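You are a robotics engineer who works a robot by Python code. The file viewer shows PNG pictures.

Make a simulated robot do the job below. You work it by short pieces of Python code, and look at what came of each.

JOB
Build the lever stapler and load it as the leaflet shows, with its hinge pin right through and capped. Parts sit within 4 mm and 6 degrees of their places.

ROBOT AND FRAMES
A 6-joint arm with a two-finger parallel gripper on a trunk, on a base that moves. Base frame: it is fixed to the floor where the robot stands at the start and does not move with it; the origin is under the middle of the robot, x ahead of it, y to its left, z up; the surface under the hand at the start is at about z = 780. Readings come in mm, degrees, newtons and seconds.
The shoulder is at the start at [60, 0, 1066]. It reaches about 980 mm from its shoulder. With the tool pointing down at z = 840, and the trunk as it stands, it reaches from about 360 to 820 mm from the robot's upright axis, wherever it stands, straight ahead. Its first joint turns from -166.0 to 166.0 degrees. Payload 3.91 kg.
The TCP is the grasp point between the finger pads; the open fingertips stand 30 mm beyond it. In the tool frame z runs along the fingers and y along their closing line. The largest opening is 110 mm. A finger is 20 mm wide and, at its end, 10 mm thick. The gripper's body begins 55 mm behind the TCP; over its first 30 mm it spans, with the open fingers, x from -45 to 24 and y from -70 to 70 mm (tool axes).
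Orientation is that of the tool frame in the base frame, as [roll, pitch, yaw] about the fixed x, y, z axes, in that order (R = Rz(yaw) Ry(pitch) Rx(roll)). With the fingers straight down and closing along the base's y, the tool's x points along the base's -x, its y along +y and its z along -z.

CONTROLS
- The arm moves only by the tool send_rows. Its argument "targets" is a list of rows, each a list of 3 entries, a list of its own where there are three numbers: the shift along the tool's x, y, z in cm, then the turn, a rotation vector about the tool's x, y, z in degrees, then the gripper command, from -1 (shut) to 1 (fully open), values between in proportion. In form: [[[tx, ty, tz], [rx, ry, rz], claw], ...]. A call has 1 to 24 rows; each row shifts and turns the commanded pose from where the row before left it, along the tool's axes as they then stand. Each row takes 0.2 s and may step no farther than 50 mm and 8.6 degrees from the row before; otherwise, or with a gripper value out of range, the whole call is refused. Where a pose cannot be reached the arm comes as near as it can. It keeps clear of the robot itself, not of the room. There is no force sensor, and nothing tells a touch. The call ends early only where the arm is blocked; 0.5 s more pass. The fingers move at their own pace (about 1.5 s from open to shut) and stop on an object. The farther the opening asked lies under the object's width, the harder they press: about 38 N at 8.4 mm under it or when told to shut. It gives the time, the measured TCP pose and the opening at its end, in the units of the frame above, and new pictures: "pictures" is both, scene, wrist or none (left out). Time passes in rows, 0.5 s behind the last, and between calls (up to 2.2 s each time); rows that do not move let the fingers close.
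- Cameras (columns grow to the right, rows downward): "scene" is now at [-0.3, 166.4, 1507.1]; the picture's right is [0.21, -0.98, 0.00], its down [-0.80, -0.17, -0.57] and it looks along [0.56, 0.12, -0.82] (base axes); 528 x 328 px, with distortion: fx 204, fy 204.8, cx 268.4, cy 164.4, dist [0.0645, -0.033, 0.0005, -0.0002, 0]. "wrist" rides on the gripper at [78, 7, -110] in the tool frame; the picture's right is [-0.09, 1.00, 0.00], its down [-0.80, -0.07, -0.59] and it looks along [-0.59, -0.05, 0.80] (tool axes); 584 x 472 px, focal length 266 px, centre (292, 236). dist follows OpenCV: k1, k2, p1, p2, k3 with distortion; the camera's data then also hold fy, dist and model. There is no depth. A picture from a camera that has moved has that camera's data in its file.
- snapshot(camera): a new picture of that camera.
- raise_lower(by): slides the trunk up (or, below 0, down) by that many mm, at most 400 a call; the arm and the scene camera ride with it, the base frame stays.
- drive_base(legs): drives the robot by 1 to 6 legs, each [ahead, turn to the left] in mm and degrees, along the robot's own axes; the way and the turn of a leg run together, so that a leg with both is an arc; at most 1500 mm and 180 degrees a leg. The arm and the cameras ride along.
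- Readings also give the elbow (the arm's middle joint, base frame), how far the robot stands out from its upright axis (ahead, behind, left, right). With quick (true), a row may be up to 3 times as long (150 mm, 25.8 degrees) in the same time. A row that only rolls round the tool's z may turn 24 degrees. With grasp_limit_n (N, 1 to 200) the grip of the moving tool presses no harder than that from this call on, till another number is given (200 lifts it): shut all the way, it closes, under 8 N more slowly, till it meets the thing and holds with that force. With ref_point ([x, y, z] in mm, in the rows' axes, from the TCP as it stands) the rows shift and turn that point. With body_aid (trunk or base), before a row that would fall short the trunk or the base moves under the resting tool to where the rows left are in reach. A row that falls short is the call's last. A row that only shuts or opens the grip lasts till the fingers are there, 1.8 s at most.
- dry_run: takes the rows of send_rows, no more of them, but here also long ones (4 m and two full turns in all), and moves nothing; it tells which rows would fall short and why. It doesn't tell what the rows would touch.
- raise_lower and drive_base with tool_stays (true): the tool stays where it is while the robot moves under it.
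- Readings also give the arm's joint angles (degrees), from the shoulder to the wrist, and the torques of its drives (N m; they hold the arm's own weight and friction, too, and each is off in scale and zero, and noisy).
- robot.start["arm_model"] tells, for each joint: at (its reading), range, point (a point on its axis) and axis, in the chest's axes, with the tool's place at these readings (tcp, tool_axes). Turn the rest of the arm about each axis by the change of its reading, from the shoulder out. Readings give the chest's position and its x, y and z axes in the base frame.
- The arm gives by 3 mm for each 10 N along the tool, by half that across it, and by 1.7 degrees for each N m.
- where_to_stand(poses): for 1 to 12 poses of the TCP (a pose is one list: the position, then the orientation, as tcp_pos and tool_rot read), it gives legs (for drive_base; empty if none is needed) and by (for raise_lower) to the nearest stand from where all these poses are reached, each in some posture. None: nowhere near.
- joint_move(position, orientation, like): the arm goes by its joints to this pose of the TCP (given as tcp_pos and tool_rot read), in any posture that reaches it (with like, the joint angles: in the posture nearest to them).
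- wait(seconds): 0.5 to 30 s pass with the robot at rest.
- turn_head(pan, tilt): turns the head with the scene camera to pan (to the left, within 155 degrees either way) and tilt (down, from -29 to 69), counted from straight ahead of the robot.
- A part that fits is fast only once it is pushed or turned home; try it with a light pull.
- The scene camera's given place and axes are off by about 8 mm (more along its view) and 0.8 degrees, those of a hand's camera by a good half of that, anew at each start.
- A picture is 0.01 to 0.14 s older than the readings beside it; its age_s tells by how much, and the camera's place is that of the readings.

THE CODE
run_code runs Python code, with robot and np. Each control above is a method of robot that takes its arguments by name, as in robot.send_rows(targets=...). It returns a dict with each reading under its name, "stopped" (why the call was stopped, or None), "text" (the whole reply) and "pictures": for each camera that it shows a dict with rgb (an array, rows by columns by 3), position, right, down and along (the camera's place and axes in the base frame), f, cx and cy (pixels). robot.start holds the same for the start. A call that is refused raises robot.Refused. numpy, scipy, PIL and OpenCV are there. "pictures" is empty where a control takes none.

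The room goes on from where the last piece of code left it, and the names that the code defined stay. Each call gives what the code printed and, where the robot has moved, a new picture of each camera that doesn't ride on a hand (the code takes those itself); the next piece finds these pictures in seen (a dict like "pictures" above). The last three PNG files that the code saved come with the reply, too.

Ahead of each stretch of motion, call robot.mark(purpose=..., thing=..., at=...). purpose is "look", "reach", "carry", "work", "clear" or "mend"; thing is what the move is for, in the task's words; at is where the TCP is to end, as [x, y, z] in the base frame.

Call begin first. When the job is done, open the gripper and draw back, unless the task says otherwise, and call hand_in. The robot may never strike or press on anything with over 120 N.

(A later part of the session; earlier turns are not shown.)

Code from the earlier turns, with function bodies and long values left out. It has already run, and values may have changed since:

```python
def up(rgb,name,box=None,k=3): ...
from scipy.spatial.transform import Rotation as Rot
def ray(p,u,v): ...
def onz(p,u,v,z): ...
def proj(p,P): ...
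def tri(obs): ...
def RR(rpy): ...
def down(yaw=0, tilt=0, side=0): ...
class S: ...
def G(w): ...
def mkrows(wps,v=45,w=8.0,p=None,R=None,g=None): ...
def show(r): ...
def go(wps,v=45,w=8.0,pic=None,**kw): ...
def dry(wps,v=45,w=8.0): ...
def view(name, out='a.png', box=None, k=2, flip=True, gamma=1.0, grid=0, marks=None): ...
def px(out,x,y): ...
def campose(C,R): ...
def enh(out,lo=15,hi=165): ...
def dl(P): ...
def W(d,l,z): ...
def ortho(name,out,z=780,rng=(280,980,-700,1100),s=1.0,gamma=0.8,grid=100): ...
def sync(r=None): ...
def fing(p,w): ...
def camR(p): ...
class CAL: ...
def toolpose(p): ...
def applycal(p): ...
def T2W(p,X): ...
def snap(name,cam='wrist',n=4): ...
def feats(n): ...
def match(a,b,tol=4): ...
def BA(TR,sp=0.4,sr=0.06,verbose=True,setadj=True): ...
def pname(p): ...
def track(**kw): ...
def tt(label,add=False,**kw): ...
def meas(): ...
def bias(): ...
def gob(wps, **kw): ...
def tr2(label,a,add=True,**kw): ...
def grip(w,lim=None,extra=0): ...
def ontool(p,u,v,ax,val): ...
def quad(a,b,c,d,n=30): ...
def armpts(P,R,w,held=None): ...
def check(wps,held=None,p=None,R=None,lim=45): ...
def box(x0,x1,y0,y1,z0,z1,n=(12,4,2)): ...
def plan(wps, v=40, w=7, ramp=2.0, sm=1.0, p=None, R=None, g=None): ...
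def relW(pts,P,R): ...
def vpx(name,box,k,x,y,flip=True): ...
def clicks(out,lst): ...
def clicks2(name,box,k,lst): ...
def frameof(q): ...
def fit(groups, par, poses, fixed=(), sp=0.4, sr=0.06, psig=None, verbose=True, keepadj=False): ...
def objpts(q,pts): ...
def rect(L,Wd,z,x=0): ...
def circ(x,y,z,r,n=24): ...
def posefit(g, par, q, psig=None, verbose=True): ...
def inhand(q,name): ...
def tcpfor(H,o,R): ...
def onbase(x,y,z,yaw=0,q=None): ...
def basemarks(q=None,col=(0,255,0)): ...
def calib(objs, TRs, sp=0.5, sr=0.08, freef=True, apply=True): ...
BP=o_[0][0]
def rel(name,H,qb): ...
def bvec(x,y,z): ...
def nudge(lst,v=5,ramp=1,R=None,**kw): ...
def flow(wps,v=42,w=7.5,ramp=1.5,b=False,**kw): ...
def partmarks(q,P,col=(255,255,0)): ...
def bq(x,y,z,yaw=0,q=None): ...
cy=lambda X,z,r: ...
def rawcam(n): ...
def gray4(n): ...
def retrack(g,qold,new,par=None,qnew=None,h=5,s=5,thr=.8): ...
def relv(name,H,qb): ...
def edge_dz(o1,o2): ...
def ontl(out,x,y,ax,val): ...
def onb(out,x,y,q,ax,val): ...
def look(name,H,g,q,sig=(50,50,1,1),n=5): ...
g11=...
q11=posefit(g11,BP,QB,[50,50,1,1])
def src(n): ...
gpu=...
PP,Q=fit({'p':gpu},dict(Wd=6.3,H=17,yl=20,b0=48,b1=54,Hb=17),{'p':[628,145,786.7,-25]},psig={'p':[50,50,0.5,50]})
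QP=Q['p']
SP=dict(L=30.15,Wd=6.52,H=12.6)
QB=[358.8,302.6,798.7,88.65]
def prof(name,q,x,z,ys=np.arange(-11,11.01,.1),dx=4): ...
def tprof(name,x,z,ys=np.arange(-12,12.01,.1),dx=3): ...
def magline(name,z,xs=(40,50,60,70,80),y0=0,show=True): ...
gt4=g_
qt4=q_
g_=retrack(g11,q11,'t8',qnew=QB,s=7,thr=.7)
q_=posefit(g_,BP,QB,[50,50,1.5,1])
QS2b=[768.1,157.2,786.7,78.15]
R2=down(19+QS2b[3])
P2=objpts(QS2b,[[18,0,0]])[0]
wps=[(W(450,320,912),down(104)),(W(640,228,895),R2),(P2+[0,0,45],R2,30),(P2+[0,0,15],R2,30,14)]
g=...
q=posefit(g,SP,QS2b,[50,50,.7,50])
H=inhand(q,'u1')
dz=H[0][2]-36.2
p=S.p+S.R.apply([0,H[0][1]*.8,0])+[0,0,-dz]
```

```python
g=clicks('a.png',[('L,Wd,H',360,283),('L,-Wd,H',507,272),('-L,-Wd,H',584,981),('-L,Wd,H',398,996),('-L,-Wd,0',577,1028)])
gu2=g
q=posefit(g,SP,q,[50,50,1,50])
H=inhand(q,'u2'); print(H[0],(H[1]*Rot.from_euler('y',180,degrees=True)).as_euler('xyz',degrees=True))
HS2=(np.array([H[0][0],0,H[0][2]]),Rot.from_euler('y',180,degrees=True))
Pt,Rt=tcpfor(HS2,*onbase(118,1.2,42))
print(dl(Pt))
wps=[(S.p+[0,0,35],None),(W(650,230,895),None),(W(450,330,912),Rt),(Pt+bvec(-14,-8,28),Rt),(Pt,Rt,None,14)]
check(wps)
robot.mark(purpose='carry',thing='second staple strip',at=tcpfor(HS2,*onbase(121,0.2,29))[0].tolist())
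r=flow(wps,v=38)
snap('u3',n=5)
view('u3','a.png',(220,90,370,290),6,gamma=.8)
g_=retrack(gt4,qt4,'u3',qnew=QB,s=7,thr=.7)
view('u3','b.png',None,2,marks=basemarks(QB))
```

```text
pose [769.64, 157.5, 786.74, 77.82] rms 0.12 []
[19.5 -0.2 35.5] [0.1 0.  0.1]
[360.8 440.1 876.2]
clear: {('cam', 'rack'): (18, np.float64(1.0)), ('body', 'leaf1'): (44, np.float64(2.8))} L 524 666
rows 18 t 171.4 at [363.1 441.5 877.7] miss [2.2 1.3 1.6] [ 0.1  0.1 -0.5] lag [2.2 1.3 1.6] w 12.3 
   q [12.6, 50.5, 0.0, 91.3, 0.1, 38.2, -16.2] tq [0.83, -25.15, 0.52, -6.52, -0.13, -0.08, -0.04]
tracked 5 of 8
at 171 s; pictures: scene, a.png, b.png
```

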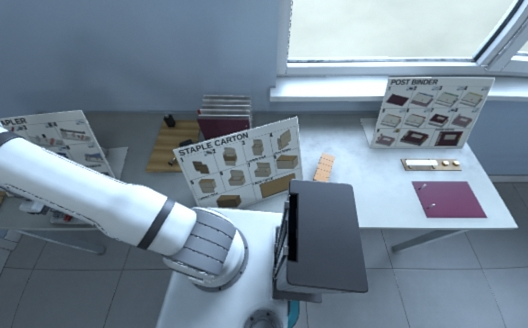

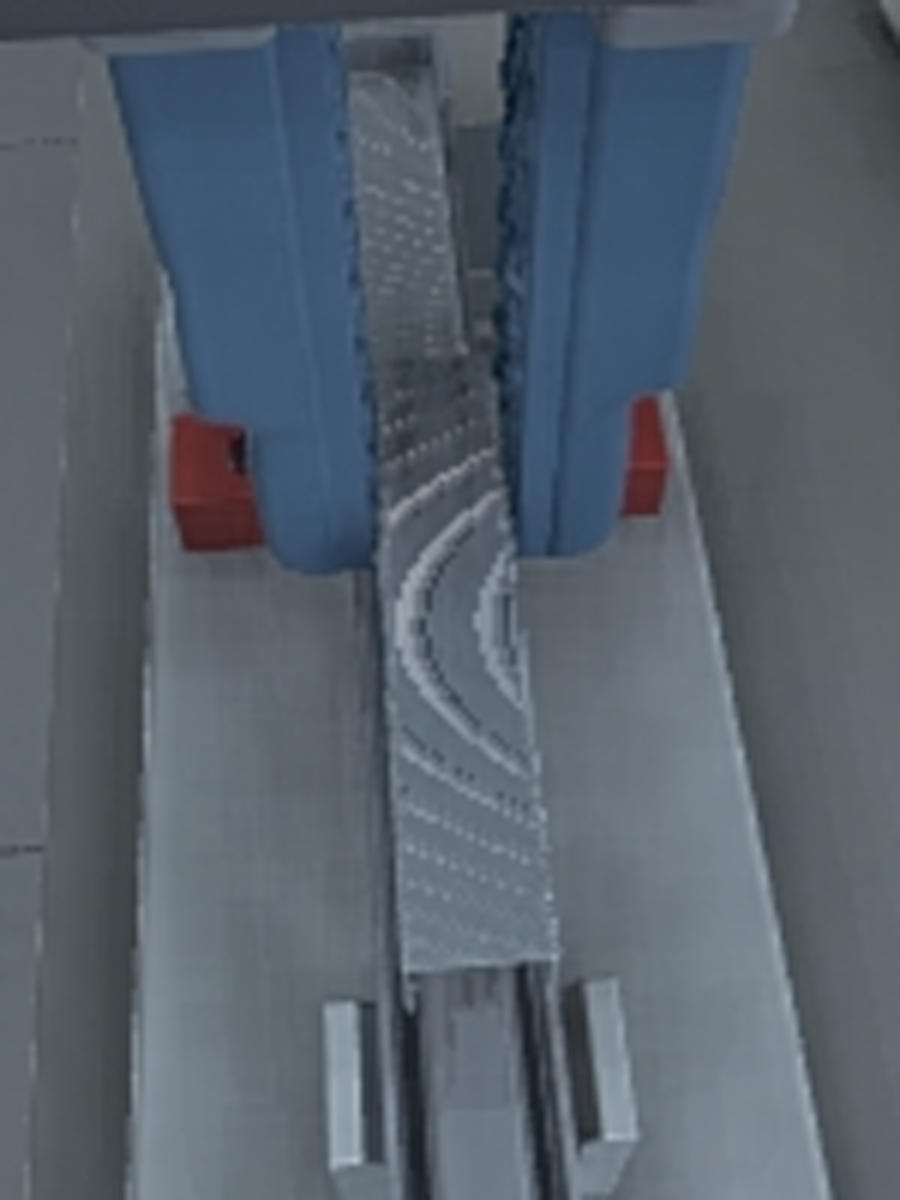

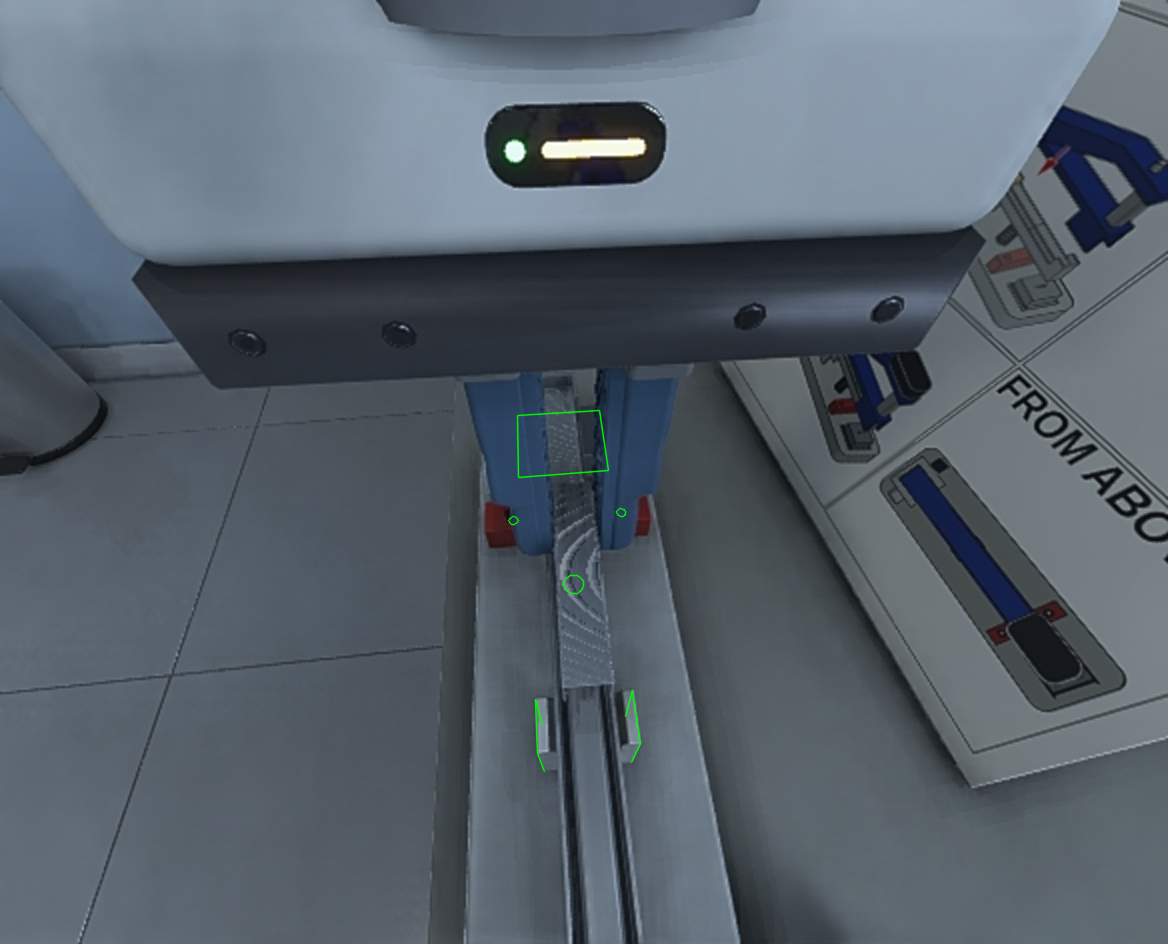

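```python
gu3=clicks('a.png',[('px1,po,ph',323,1003),('px0,po,ph',332,1168),('px1,-po,ph',615,978),('px0,-po,ph',638,1139),('gx-6.8,32.6,0',183,551),('gx-6.8,-32.6,0',659,514),('gx+6.8,32.6,13.4',172,417),('gx-6.8,32.6,13.4',172,503),('gx-6.8,-32.6,13.4',668,466)])
qu3=posefit(gu3,BP,QB,[50,50,1.5,1]); cur,ang=relv('u3',HS2,qu3)
a=magline('u3',HS2[0][2]+cur[2]-34.5,y0=1,xs=(60,70,80,90,100))
g=clicks('a.png',[('-L,-Wd,H',559,958),('-L,Wd,H',404,973)])
print([ontl('a.png',x,y,2,HS2[0][2]-12.6) for x,y in [(559,958),(404,973),(378,360),(495,352)]])
```

```text
pose [359.02, 302.8, 798.15, 88.67] rms 0.37 []
part in base frame [119.23, -0.6, 44.09] [0.09, -0.11, -0.52]
[[60.0, 0.55, 7.25], [70.0, 0.4, 7.3], [80.0, 0.3, 7.3], [90.0, 0.15, 7.25], [100.0, 0.1, 7.3]] y at tool x=0: 1.22, slope -0.66 deg
[array([49.5, -6.4, 22.9]), array([49.6,  6.2, 22.9]), array([-10.8,   5.4,  22.9]), array([-10.9,  -6.7,  22.9])]
at 171 s; pictures: c.png
```

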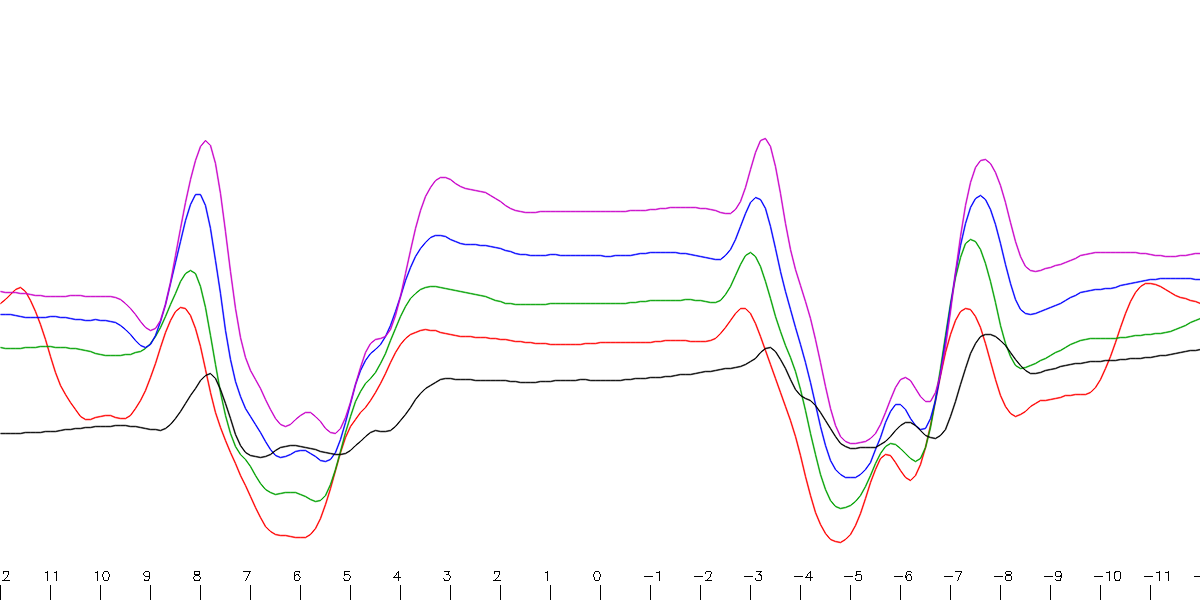

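```python
Rn=Rot.from_euler('z',0.45,degrees=True)*S.R
r=nudge([(0,1.1,-4.5)],v=4,R=Rn)
cur,ang,q_,g_=look('u4',HS2,gu3,qu3,sig=(50,50,1.5,1))
a=magline('u4',HS2[0][2]+cur[2]-34.5,y0=0,xs=(60,70,80,90,100),show=False)
view('u4','a.png',(220,90,370,290),6,gamma=.8)
```

```text
rows 3 t 172.4 at [361.9 441.6 872.5] miss [2.2 1.4 0.8] [ 0.2  0.1 -0.5] lag [2.2 1.4 0.8] w 12.3 
   q [12.5, 51.0, 0.0, 91.4, 0.1, 37.6, -16.6] tq [1.1, -24.12, 0.41, -7.04, -0.18, 0.02, -0.02]
tracked 9 of 9
pose [359.64, 303.42, 797.46, 88.89] rms 0.41 []
part in base frame [118.72, 0.55, 39.53] [0.14, -0.17, -0.24]
[[60.0, -0.3, 7.3], [70.0, -0.3, 7.3], [80.0, -0.4, 7.3], [90.0, -0.4, 7.3], [100.0, -0.4, 7.3]] y at tool x=0: -0.12, slope -0.17 deg
at 172 s; pictures: scene, a.png
```

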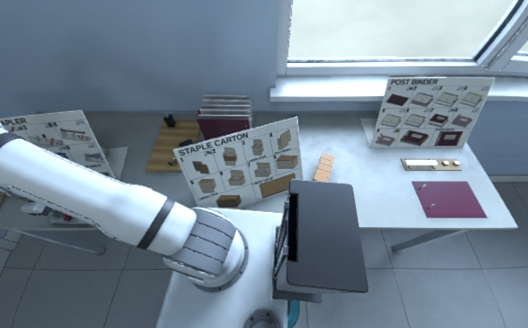

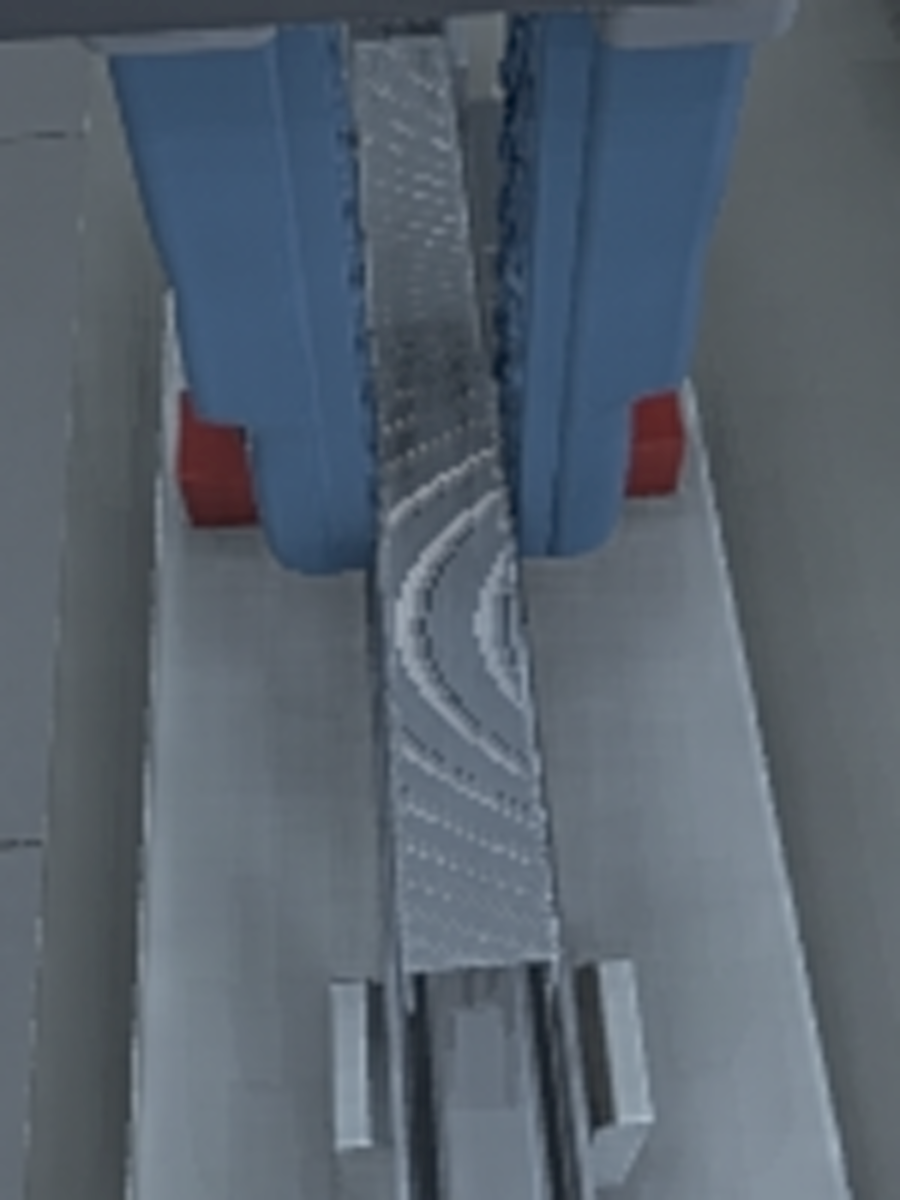

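```python
r=nudge([(0,-0.25,-9.4),(2.4,-0.25,-9.6,2)],v=4)
cur,ang,q_,g_=look('u5',HS2,gu3,qu3,sig=(50,50,1.5,1))
a=magline('u5',HS2[0][2]+cur[2]-34.5,y0=0,xs=(60,70,80,90,100),show=False)
view('u5','a.png',(220,90,370,290),6,gamma=.8)
view('u5','b.png',(275,215,320,250),24,gamma=.7)
```

```text
rows 5 t 173.7 at [362.6 444.7 863. ] miss [2.5 2.1 1. ] None lag [2.5 2.1 1. ] w 12.3 
   q [12.4, 52.3, 0.0, 90.5, 0.1, 37.1, -16.5] tq [0.56, -24.41, 0.4, -6.71, -0.23, 0.03, 0.04]
tracked 9 of 9
pose [359.89, 303.19, 797.74, 88.77] rms 0.44 [('gx-6.8,-32.6,13.4', [-1.1, 0.0])]
part in base frame [122.01, 0.49, 29.78] [0.18, -0.1, -0.06]
[[60.0, -0.25, 7.35], [70.0, -0.3, 7.3], [80.0, -0.3, 7.3], [90.0, -0.3, 7.3], [100.0, 0.25, 7.95]] y at tool x=0: -0.98, slope 0.57 deg
at 174 s; pictures: scene, a.png, b.png
```

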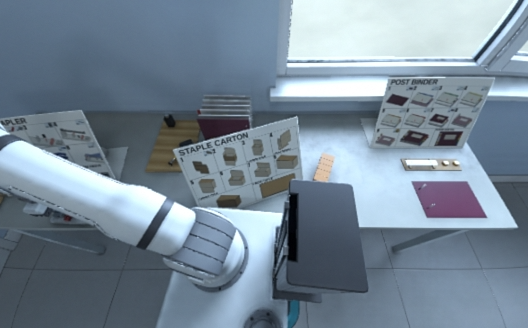

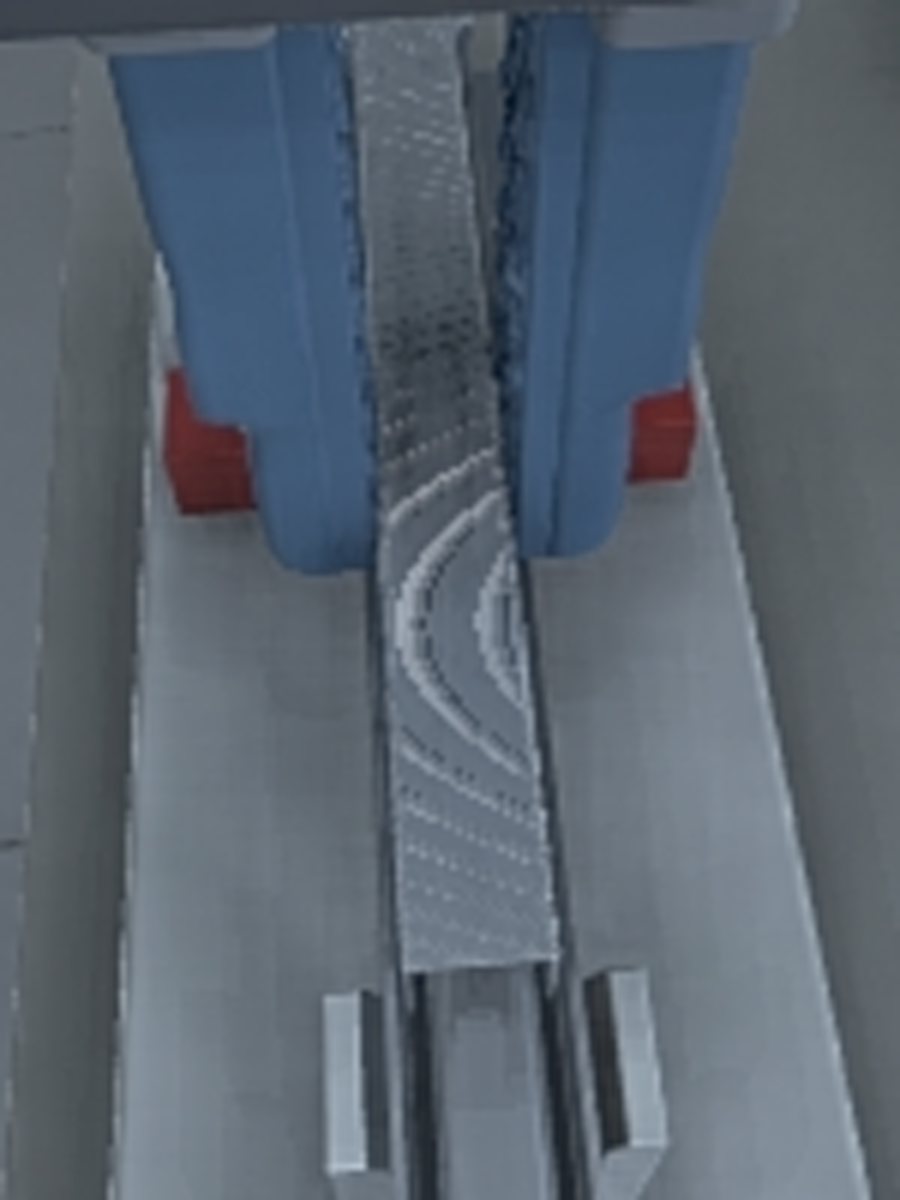

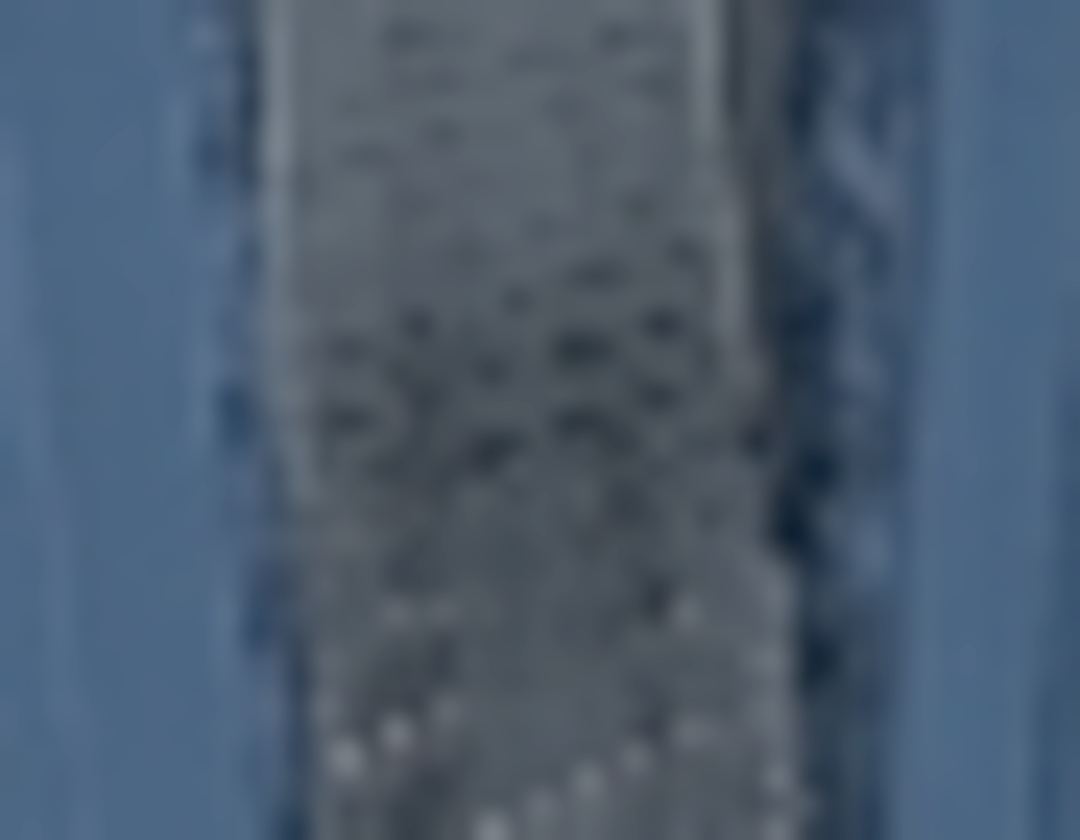

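```python
robot.mark(purpose='clear',thing='second staple strip',at=(S.p+bvec(-35,-2,45)).tolist())
r=grip(26)
r=flow([(S.p+bvec(0,0,16),None,None,14),(S.p+bvec(-35,-2,45),None,30)],v=25)
snap('u6',n=5)
view('u6','a.png',(250,170,350,290),9,gamma=.8)
view('u6','c.png',(240,30,340,180),8,gamma=.8)
view('u6','b.png',None,2)
```

```text
t 174.5 tcp [197.6 536.1 863.9] rot [-179.9, 0.1, -72.2] w 26.2 stopped None
   err [1.3 0.4 1.8] [ 0.1 -0.1 -0.3] q [12.4, 52.3, 0.0, 90.7, 0.1, 37.0, -16.5] tq [0.94, -24.68, 0.4, -6.67, -0.21, -0.01, -0.01]
rows 5 t 175.9 at [362.1 407.9 908.3] miss [0.8 0.4 1.2] None lag [0.8 0.4 1.2] w 29.5 
   q [13.6, 44.2, 0.0, 98.8, 0.1, 36.9, -17.8] tq [0.27, -23.3, 0.39, -6.34, -0.28, 0.03, 0.05]
at 176 s; pictures: scene, a.png, c.png, b.png
```

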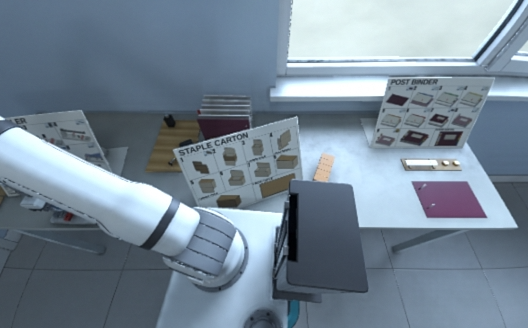

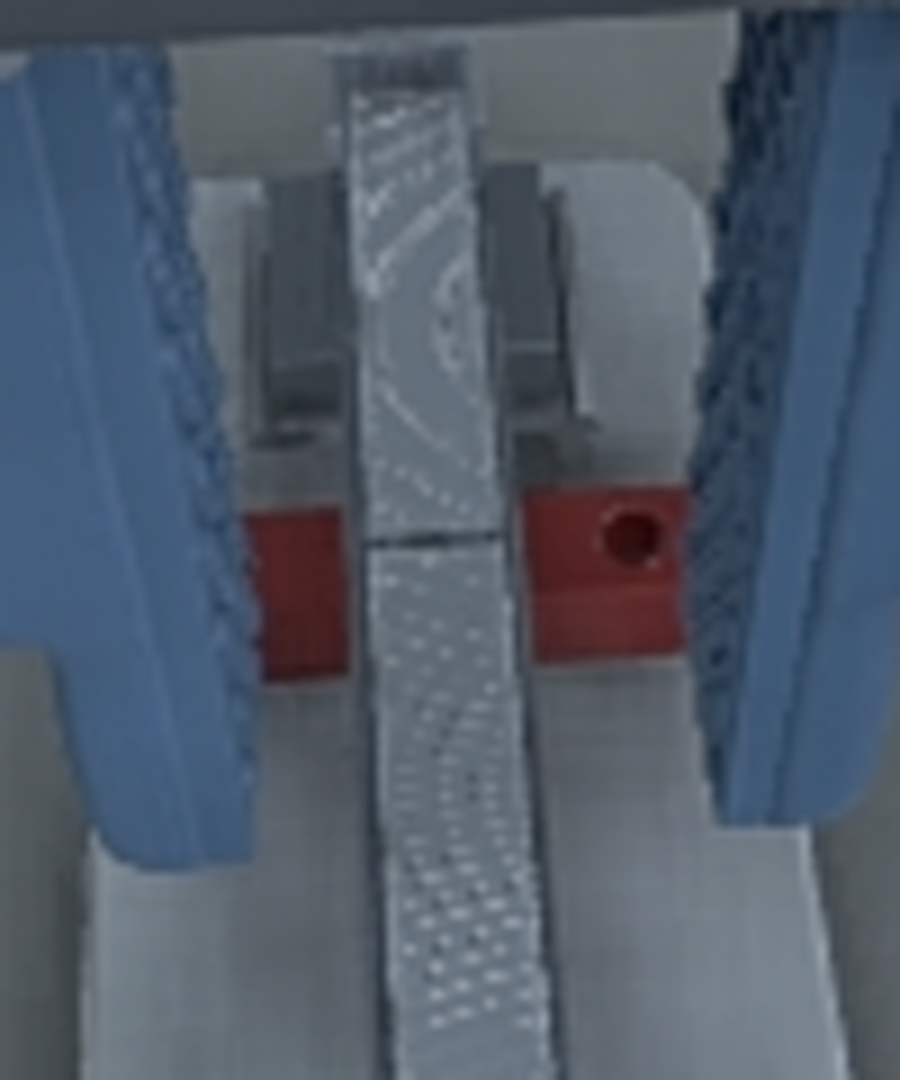

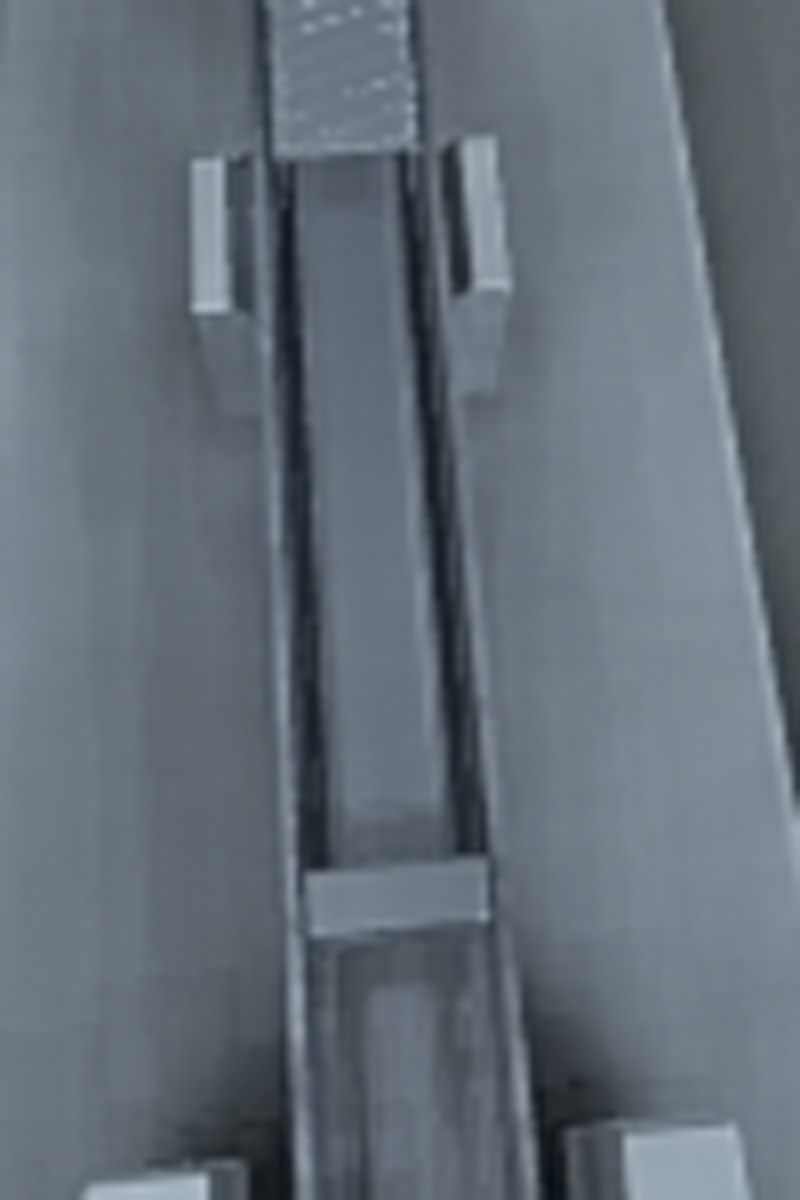

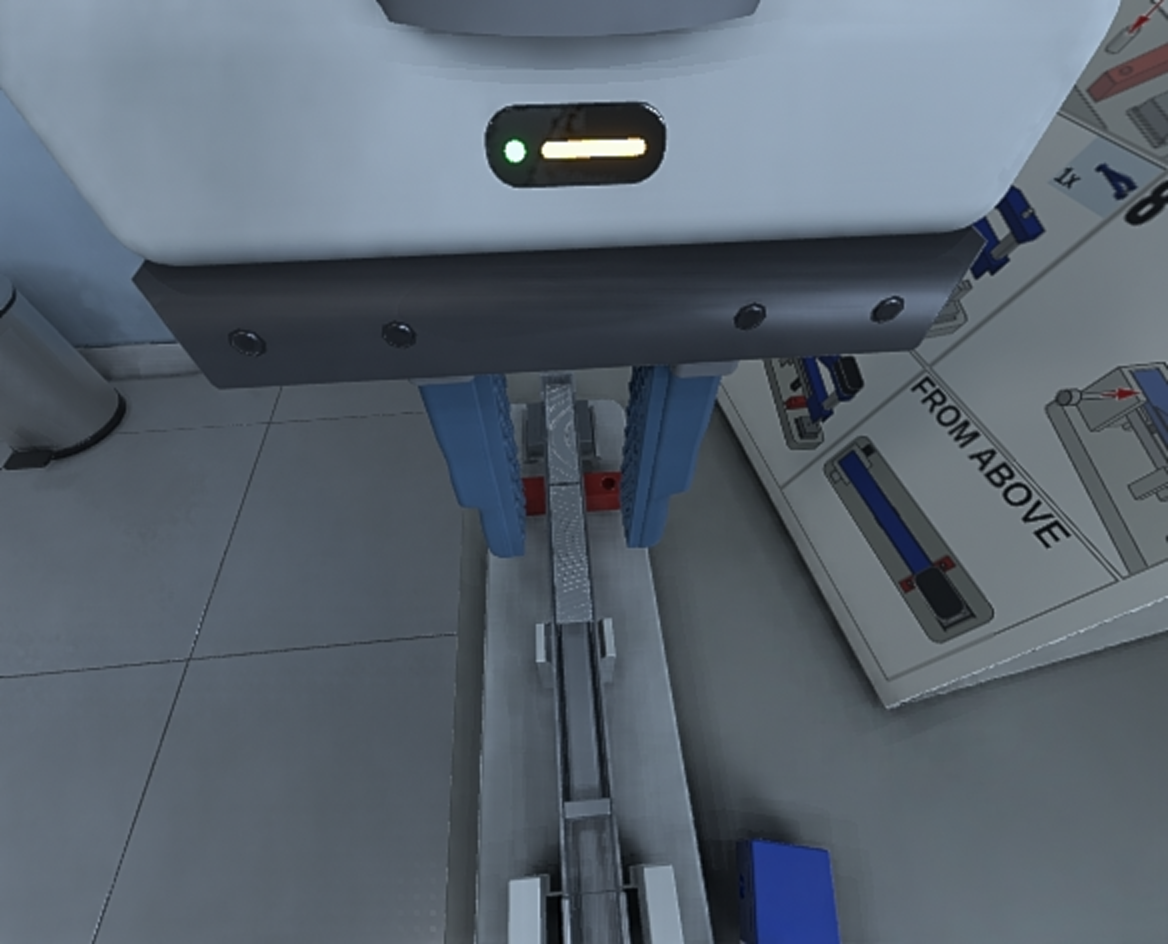

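```python
view('u6','b.png',(230,0,340,60),10,gamma=.8)
g=clicks('c.png',[('px1,po,ph',190,158),('px0,po,ph',192,313),('px1,-po,ph',496,136),('px0,-po,ph',511,290),('xf,-to,th',738,1123),('xf,to,th',83,1185)])
g+=clicks('a.png',[('gx,-21.95,13.4',633,537)])
qu6=posefit(g,BP,QB,[50,50,1.5,1]); gu6=g
for nm,o,x,y,z in [('strip rear','c.png',345,152,38.8),('block front','c.png',395,863,39),('block rear','c.png',400,930,39),('gap near','a.png',435,546,38.8),('gap far','a.png',435,536,38.8),('strip front','a.png',405,92,38.8),('nose in','a.png',400,50,42.5)]:
    print(nm,onb(o,x,y,qu6,2,z))
```

```text
pose [357.5, 302.21, 798.47, 88.46] rms 0.38 []
strip rear [90.47, -0.22, 38.8]
block front [36.63, -0.19, 39.0]
block rear [32.49, -0.21, 39.0]
gap near [149.52, -0.26, 38.8]
gap far [150.66, -0.32, 38.8]
strip front [209.38, -0.5, 38.8]
nose in [211.99, -0.23, 42.5]
at 176 s; pictures: b.png
```

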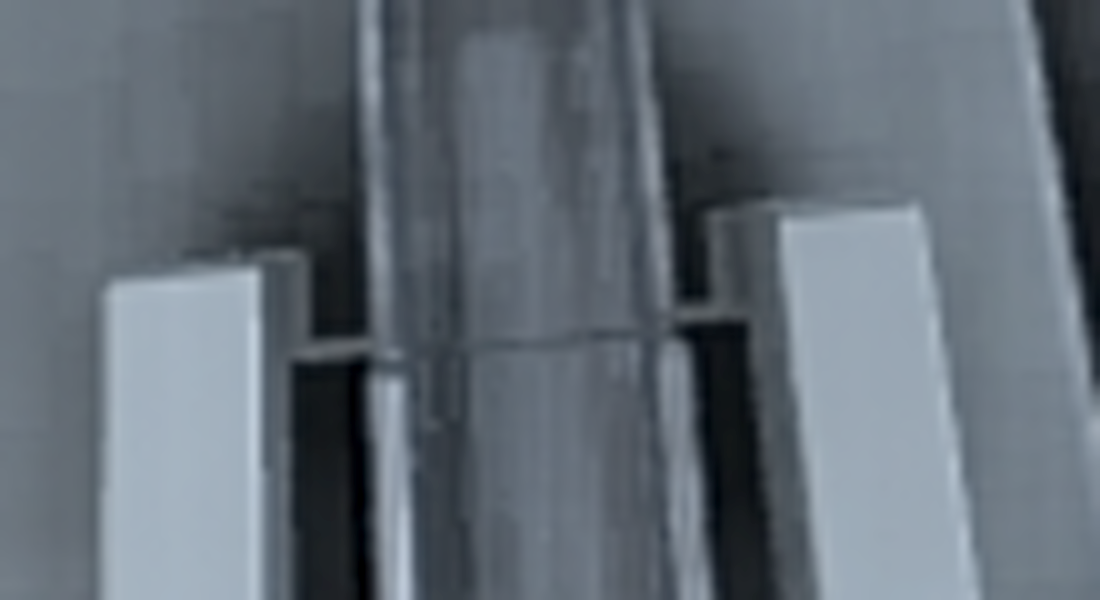

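```python
RP=down(19+QP[3])
PPk=objpts(QP,[[-11.3,0,0]])[0]; PPk[2]=786.8+17.4-7.5+29.4
wps=[(W(440,310,918),down(85)),(W(530,215,905),down(25)),(PPk+[0,0,50],RP,30),(PPk+[0,0,17],RP,30,14)]
check(wps+[(PPk,RP)])
print(dl(PPk))
```

```text
clear: {} L 483 558
[610.2 148.2 826.1]
at 176 s; pictures: none, as the robot has not moved
```

```python
robot.mark(purpose='reach',thing='pusher',at=PPk.tolist())
r=flow(wps,w=8.2)
snap('v1',n=5)
def pushmarks(q,col=(255,255,0)):
    P=PP; return [(objpts(q,rect(P['yl']/2,P['Wd'],P['H'],-P['yl']/2)),col,'l'),(objpts(q,rect((P['b1']-P['b0'])/2,P['Wd'],P['H'],-(P['b1']+P['b0'])/2)),col,'l')]
view('v1','a.png',(230,90,360,270),7,marks=pushmarks(QP))
view('v1','b.png',None,2)
```

```text
rows 19 t 180.1 at [610.1 147.2 843.9] miss [-0.1 -1.   0.8] [ 0.2  0.2 -0.3] lag [-0.1 -1.   0.8] w 29.5 
   q [52.6, 47.2, 0.0, 108.4, 0.6, 24.6, 60.2] tq [0.55, -22.2, 0.51, -4.78, -0.22, -0.11, 0.01]
at 180 s; pictures: scene, a.png, b.png
```

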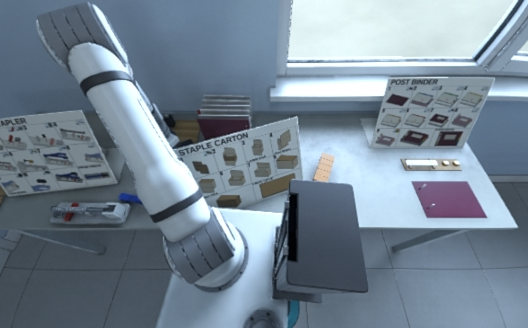

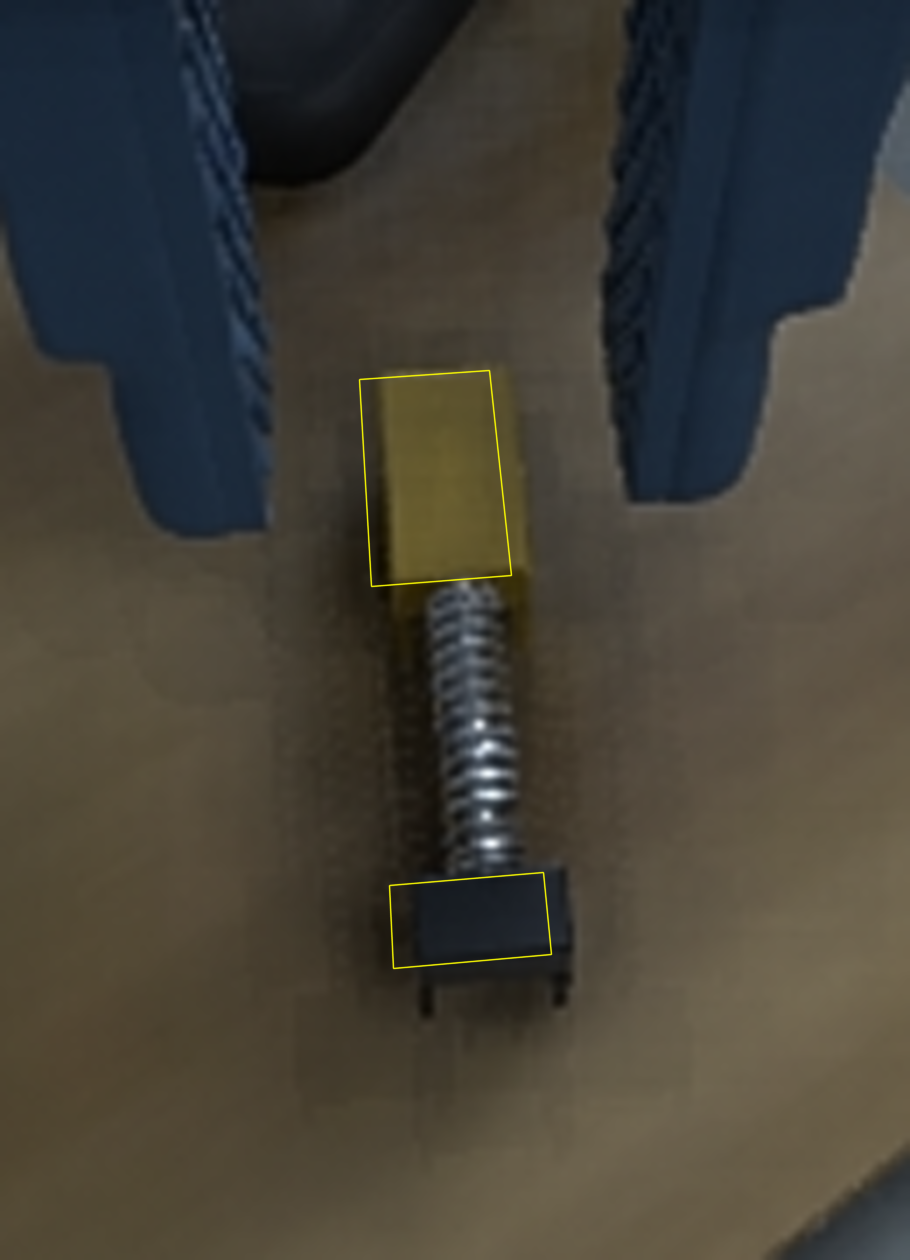

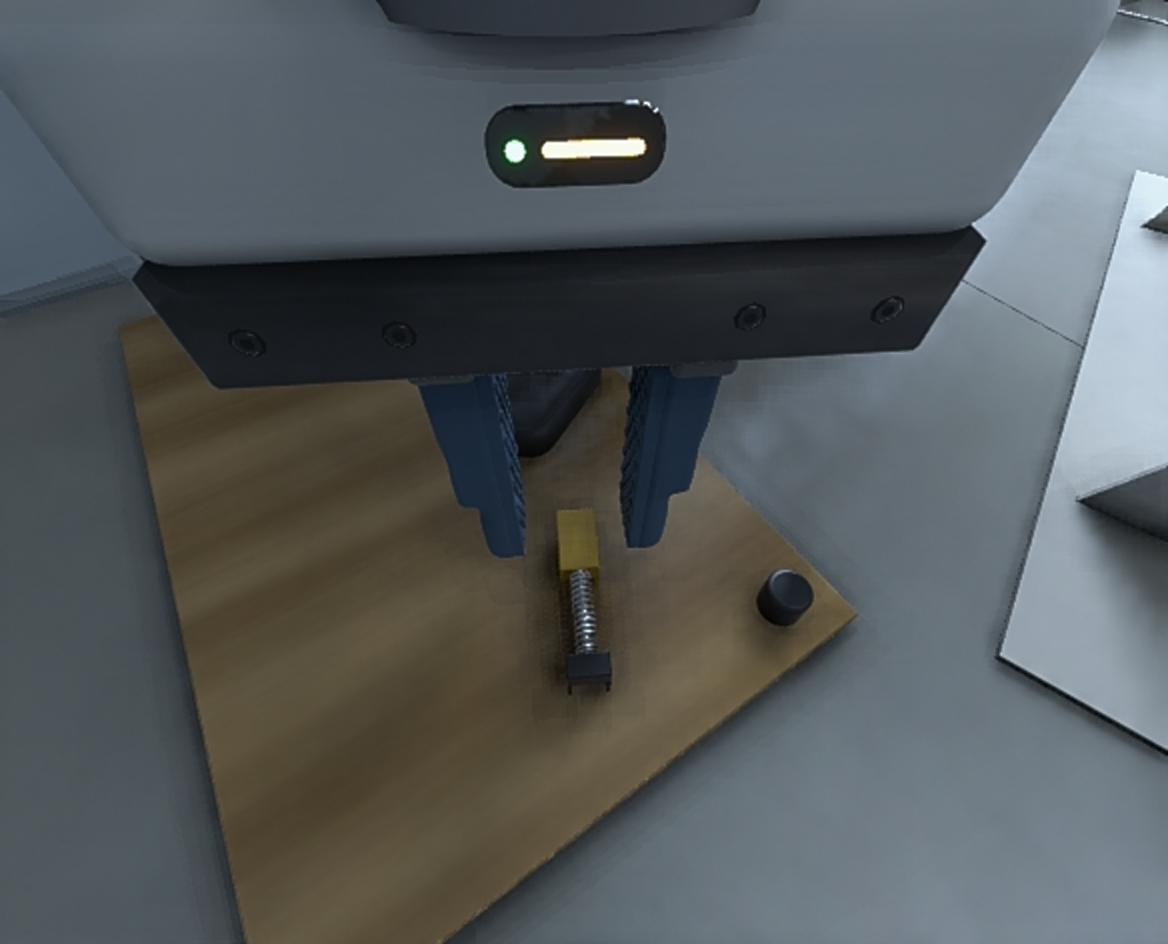

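```python
gv1=clicks('a.png',[('0,Wd,H',379,373),('0,-Wd,H',507,365),('-yl,-Wd,H',530,569),('-yl,Wd,H',391,580),('-b0,Wd,Hb',411,880),('-b0,-Wd,Hb',566,867),('-b1,-Wd,Hb',573,946),('-b1,Wd,Hb',415,960),('-b1,Wd,0',420,1020),('-b1,-Wd,0',567,1007)])
q=posefit(gv1,PP,QP,[50,50,.7,50])
H=inhand(q,'v1'); print(H[0],(H[1]*Rot.from_euler('y',180,degrees=True)).as_euler('xyz',degrees=True))
dz=H[0][2]-(29.4+17.4-7.3)
assert 14<dz<21 and abs(H[0][1])<3
p=S.p+S.R.apply([(H[0][0]+11.3)*.7,H[0][1]*.7,0])+[0,0,-dz]
r=flow([(p,None,22,9)],ramp=1)
r=grip(0,20)
snap('v2',n=5)
view('v2','a.png',(230,90,360,270),7,gamma=.7)
```

```text
pose [619.42, 141.17, 787.39, -28.62] rms 0.21 []
[-11.3  -0.9  56.5] [ 0.1 -0.3 -0.3]
rows 3 t 181.2 at [610.9 149.3 828.6] miss [1.  1.6 2.5] None lag [1.  1.6 2.5] w 23.3 
   q [52.5, 49.2, 0.0, 107.7, 0.7, 23.2, 60.3] tq [0.8, -22.73, 0.54, -4.71, -0.22, -0.05, 0.0]
t 182.4 tcp [529.1 338.8 827.4] rot [180.0, -0.2, 170.3] w 12.1 stopped None
   err [0.5 0.6 1.3] [ 0.   0.2 -0.1] q [52.6, 49.3, 0.0, 107.7, 0.7, 23.1, 60.2] tq [1.02, -22.09, 0.53, -4.66, -0.22, -0.07, -0.01]
at 182 s; pictures: scene, a.png
```

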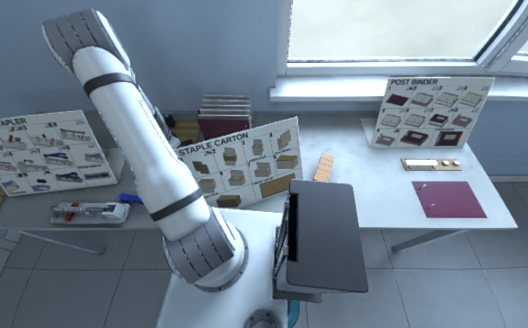

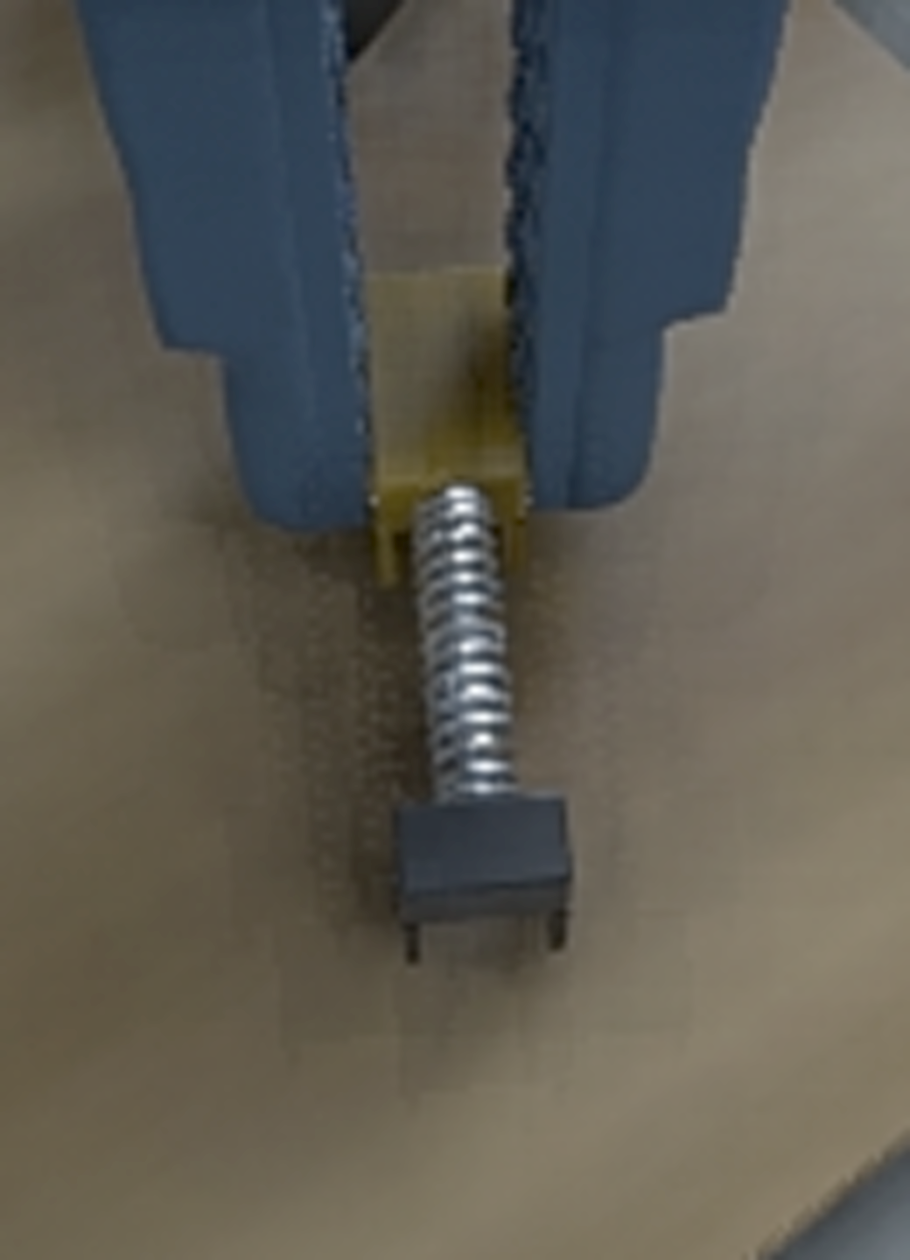

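```python
gv2=clicks('a.png',[('0,Wd,H',364,276),('0,-Wd,H',508,266),('-yl,-Wd,H',528,474),('-yl,Wd,H',373,487),('-yl,Wd,0',378,589),('-yl,-Wd,0',528,575),('-b0,Wd,Hb',396,806),('-b0,-Wd,Hb',566,794),('-b1,-Wd,Hb',574,877),('-b1,Wd,Hb',400,892),('-b1,Wd,0',405,965),('-b1,-Wd,0',566,950)])
PP2,Q=fit({'p':gpu+gv1+gv2},dict(PP),{'p':q},psig={'p':[50,50,0.5,50]})
q=posefit(gv2,PP2,q,[50,50,1,50])
H=inhand(q,'v2'); print(H[0],(H[1]*Rot.from_euler('y',180,degrees=True)).as_euler('xyz',degrees=True))
PP=PP2
HP=(np.array([H[0][0],0,H[0][2]]),Rot.from_euler('y',180,degrees=True))
def pitched(x,y,z,pitch,yaw=0,q=None):
    o,R=onbase(x,y,z,yaw,q); return o,R*Rot.from_euler('y',pitch,degrees=True)
Pt,Rt=tcpfor(HP,*pitched(86.5,1.6,40,8,0.2))
print(dl(Pt))
wps=[(S.p+[0,0,40],None),(W(540,215,900),down(25)),(W(440,315,920),down(90)),(Pt+bvec(-6,-8,26),Rt),(Pt,Rt,None,14)]
check(wps)
```

```text
{'Wd': 6.26, 'H': 17.93, 'yl': 21.33, 'b0': 47.7, 'b1': 53.96, 'Hb': 18.01}
p [619.81, 142.66, 787.35, -28.65]
   c2 [-0.39, -0.33, -0.08] [-0.01, 0.02, -0.02]
   r1 [0.56, -0.45, 0.45] [-0.01, -0.01, 0.02]
   v1 [0.7, 1.23, -0.08] [0.02, -0.01, -0.02]
   v2 [-0.87, -0.44, -0.26] [-0.01, -0.01, 0.02]
rms 0.33 big [('r1', '-b1,-Wd,Hb', [-0.9, -1.1])]
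pose [620.66, 143.08, 787.68, -28.76] rms 0.35 [('-yl,Wd,0', [-0.9, 0.7])]
[-11.3  -0.3  40.4] [ 0.1 -0.3 -0.1]
[359.1 383.5 880.3]
clear: {} L 491 563
at 182 s; pictures: none, as the robot has not moved
```

```python
robot.mark(purpose='carry',thing='pusher',at=tcpfor(HP,*onbase(91.8,0.2,26))[0].tolist())
r=flow(wps,v=38,w=8)
snap('v3',n=5)
view('v3','a.png',(220,90,370,290),6,gamma=.8)
view('v3','c.png',(220,20,370,130),7,gamma=.8)
view('v3','b.png',None,2,marks=basemarks(QB))
```

```text
rows 20 t 186.8 at [362.3 384.9 882.6] miss [3.2 1.4 2.3] [ 0.3  0.2 -0.4] lag [3.2 1.4 2.3] w 12.1 
   q [13.4, 47.7, 0.0, 97.2, -3.1, 42.6, -14.9] tq [1.28, -23.27, 0.34, -5.86, -0.22, 0.07, -0.04]
at 187 s; pictures: scene, a.png, c.png, b.png
```

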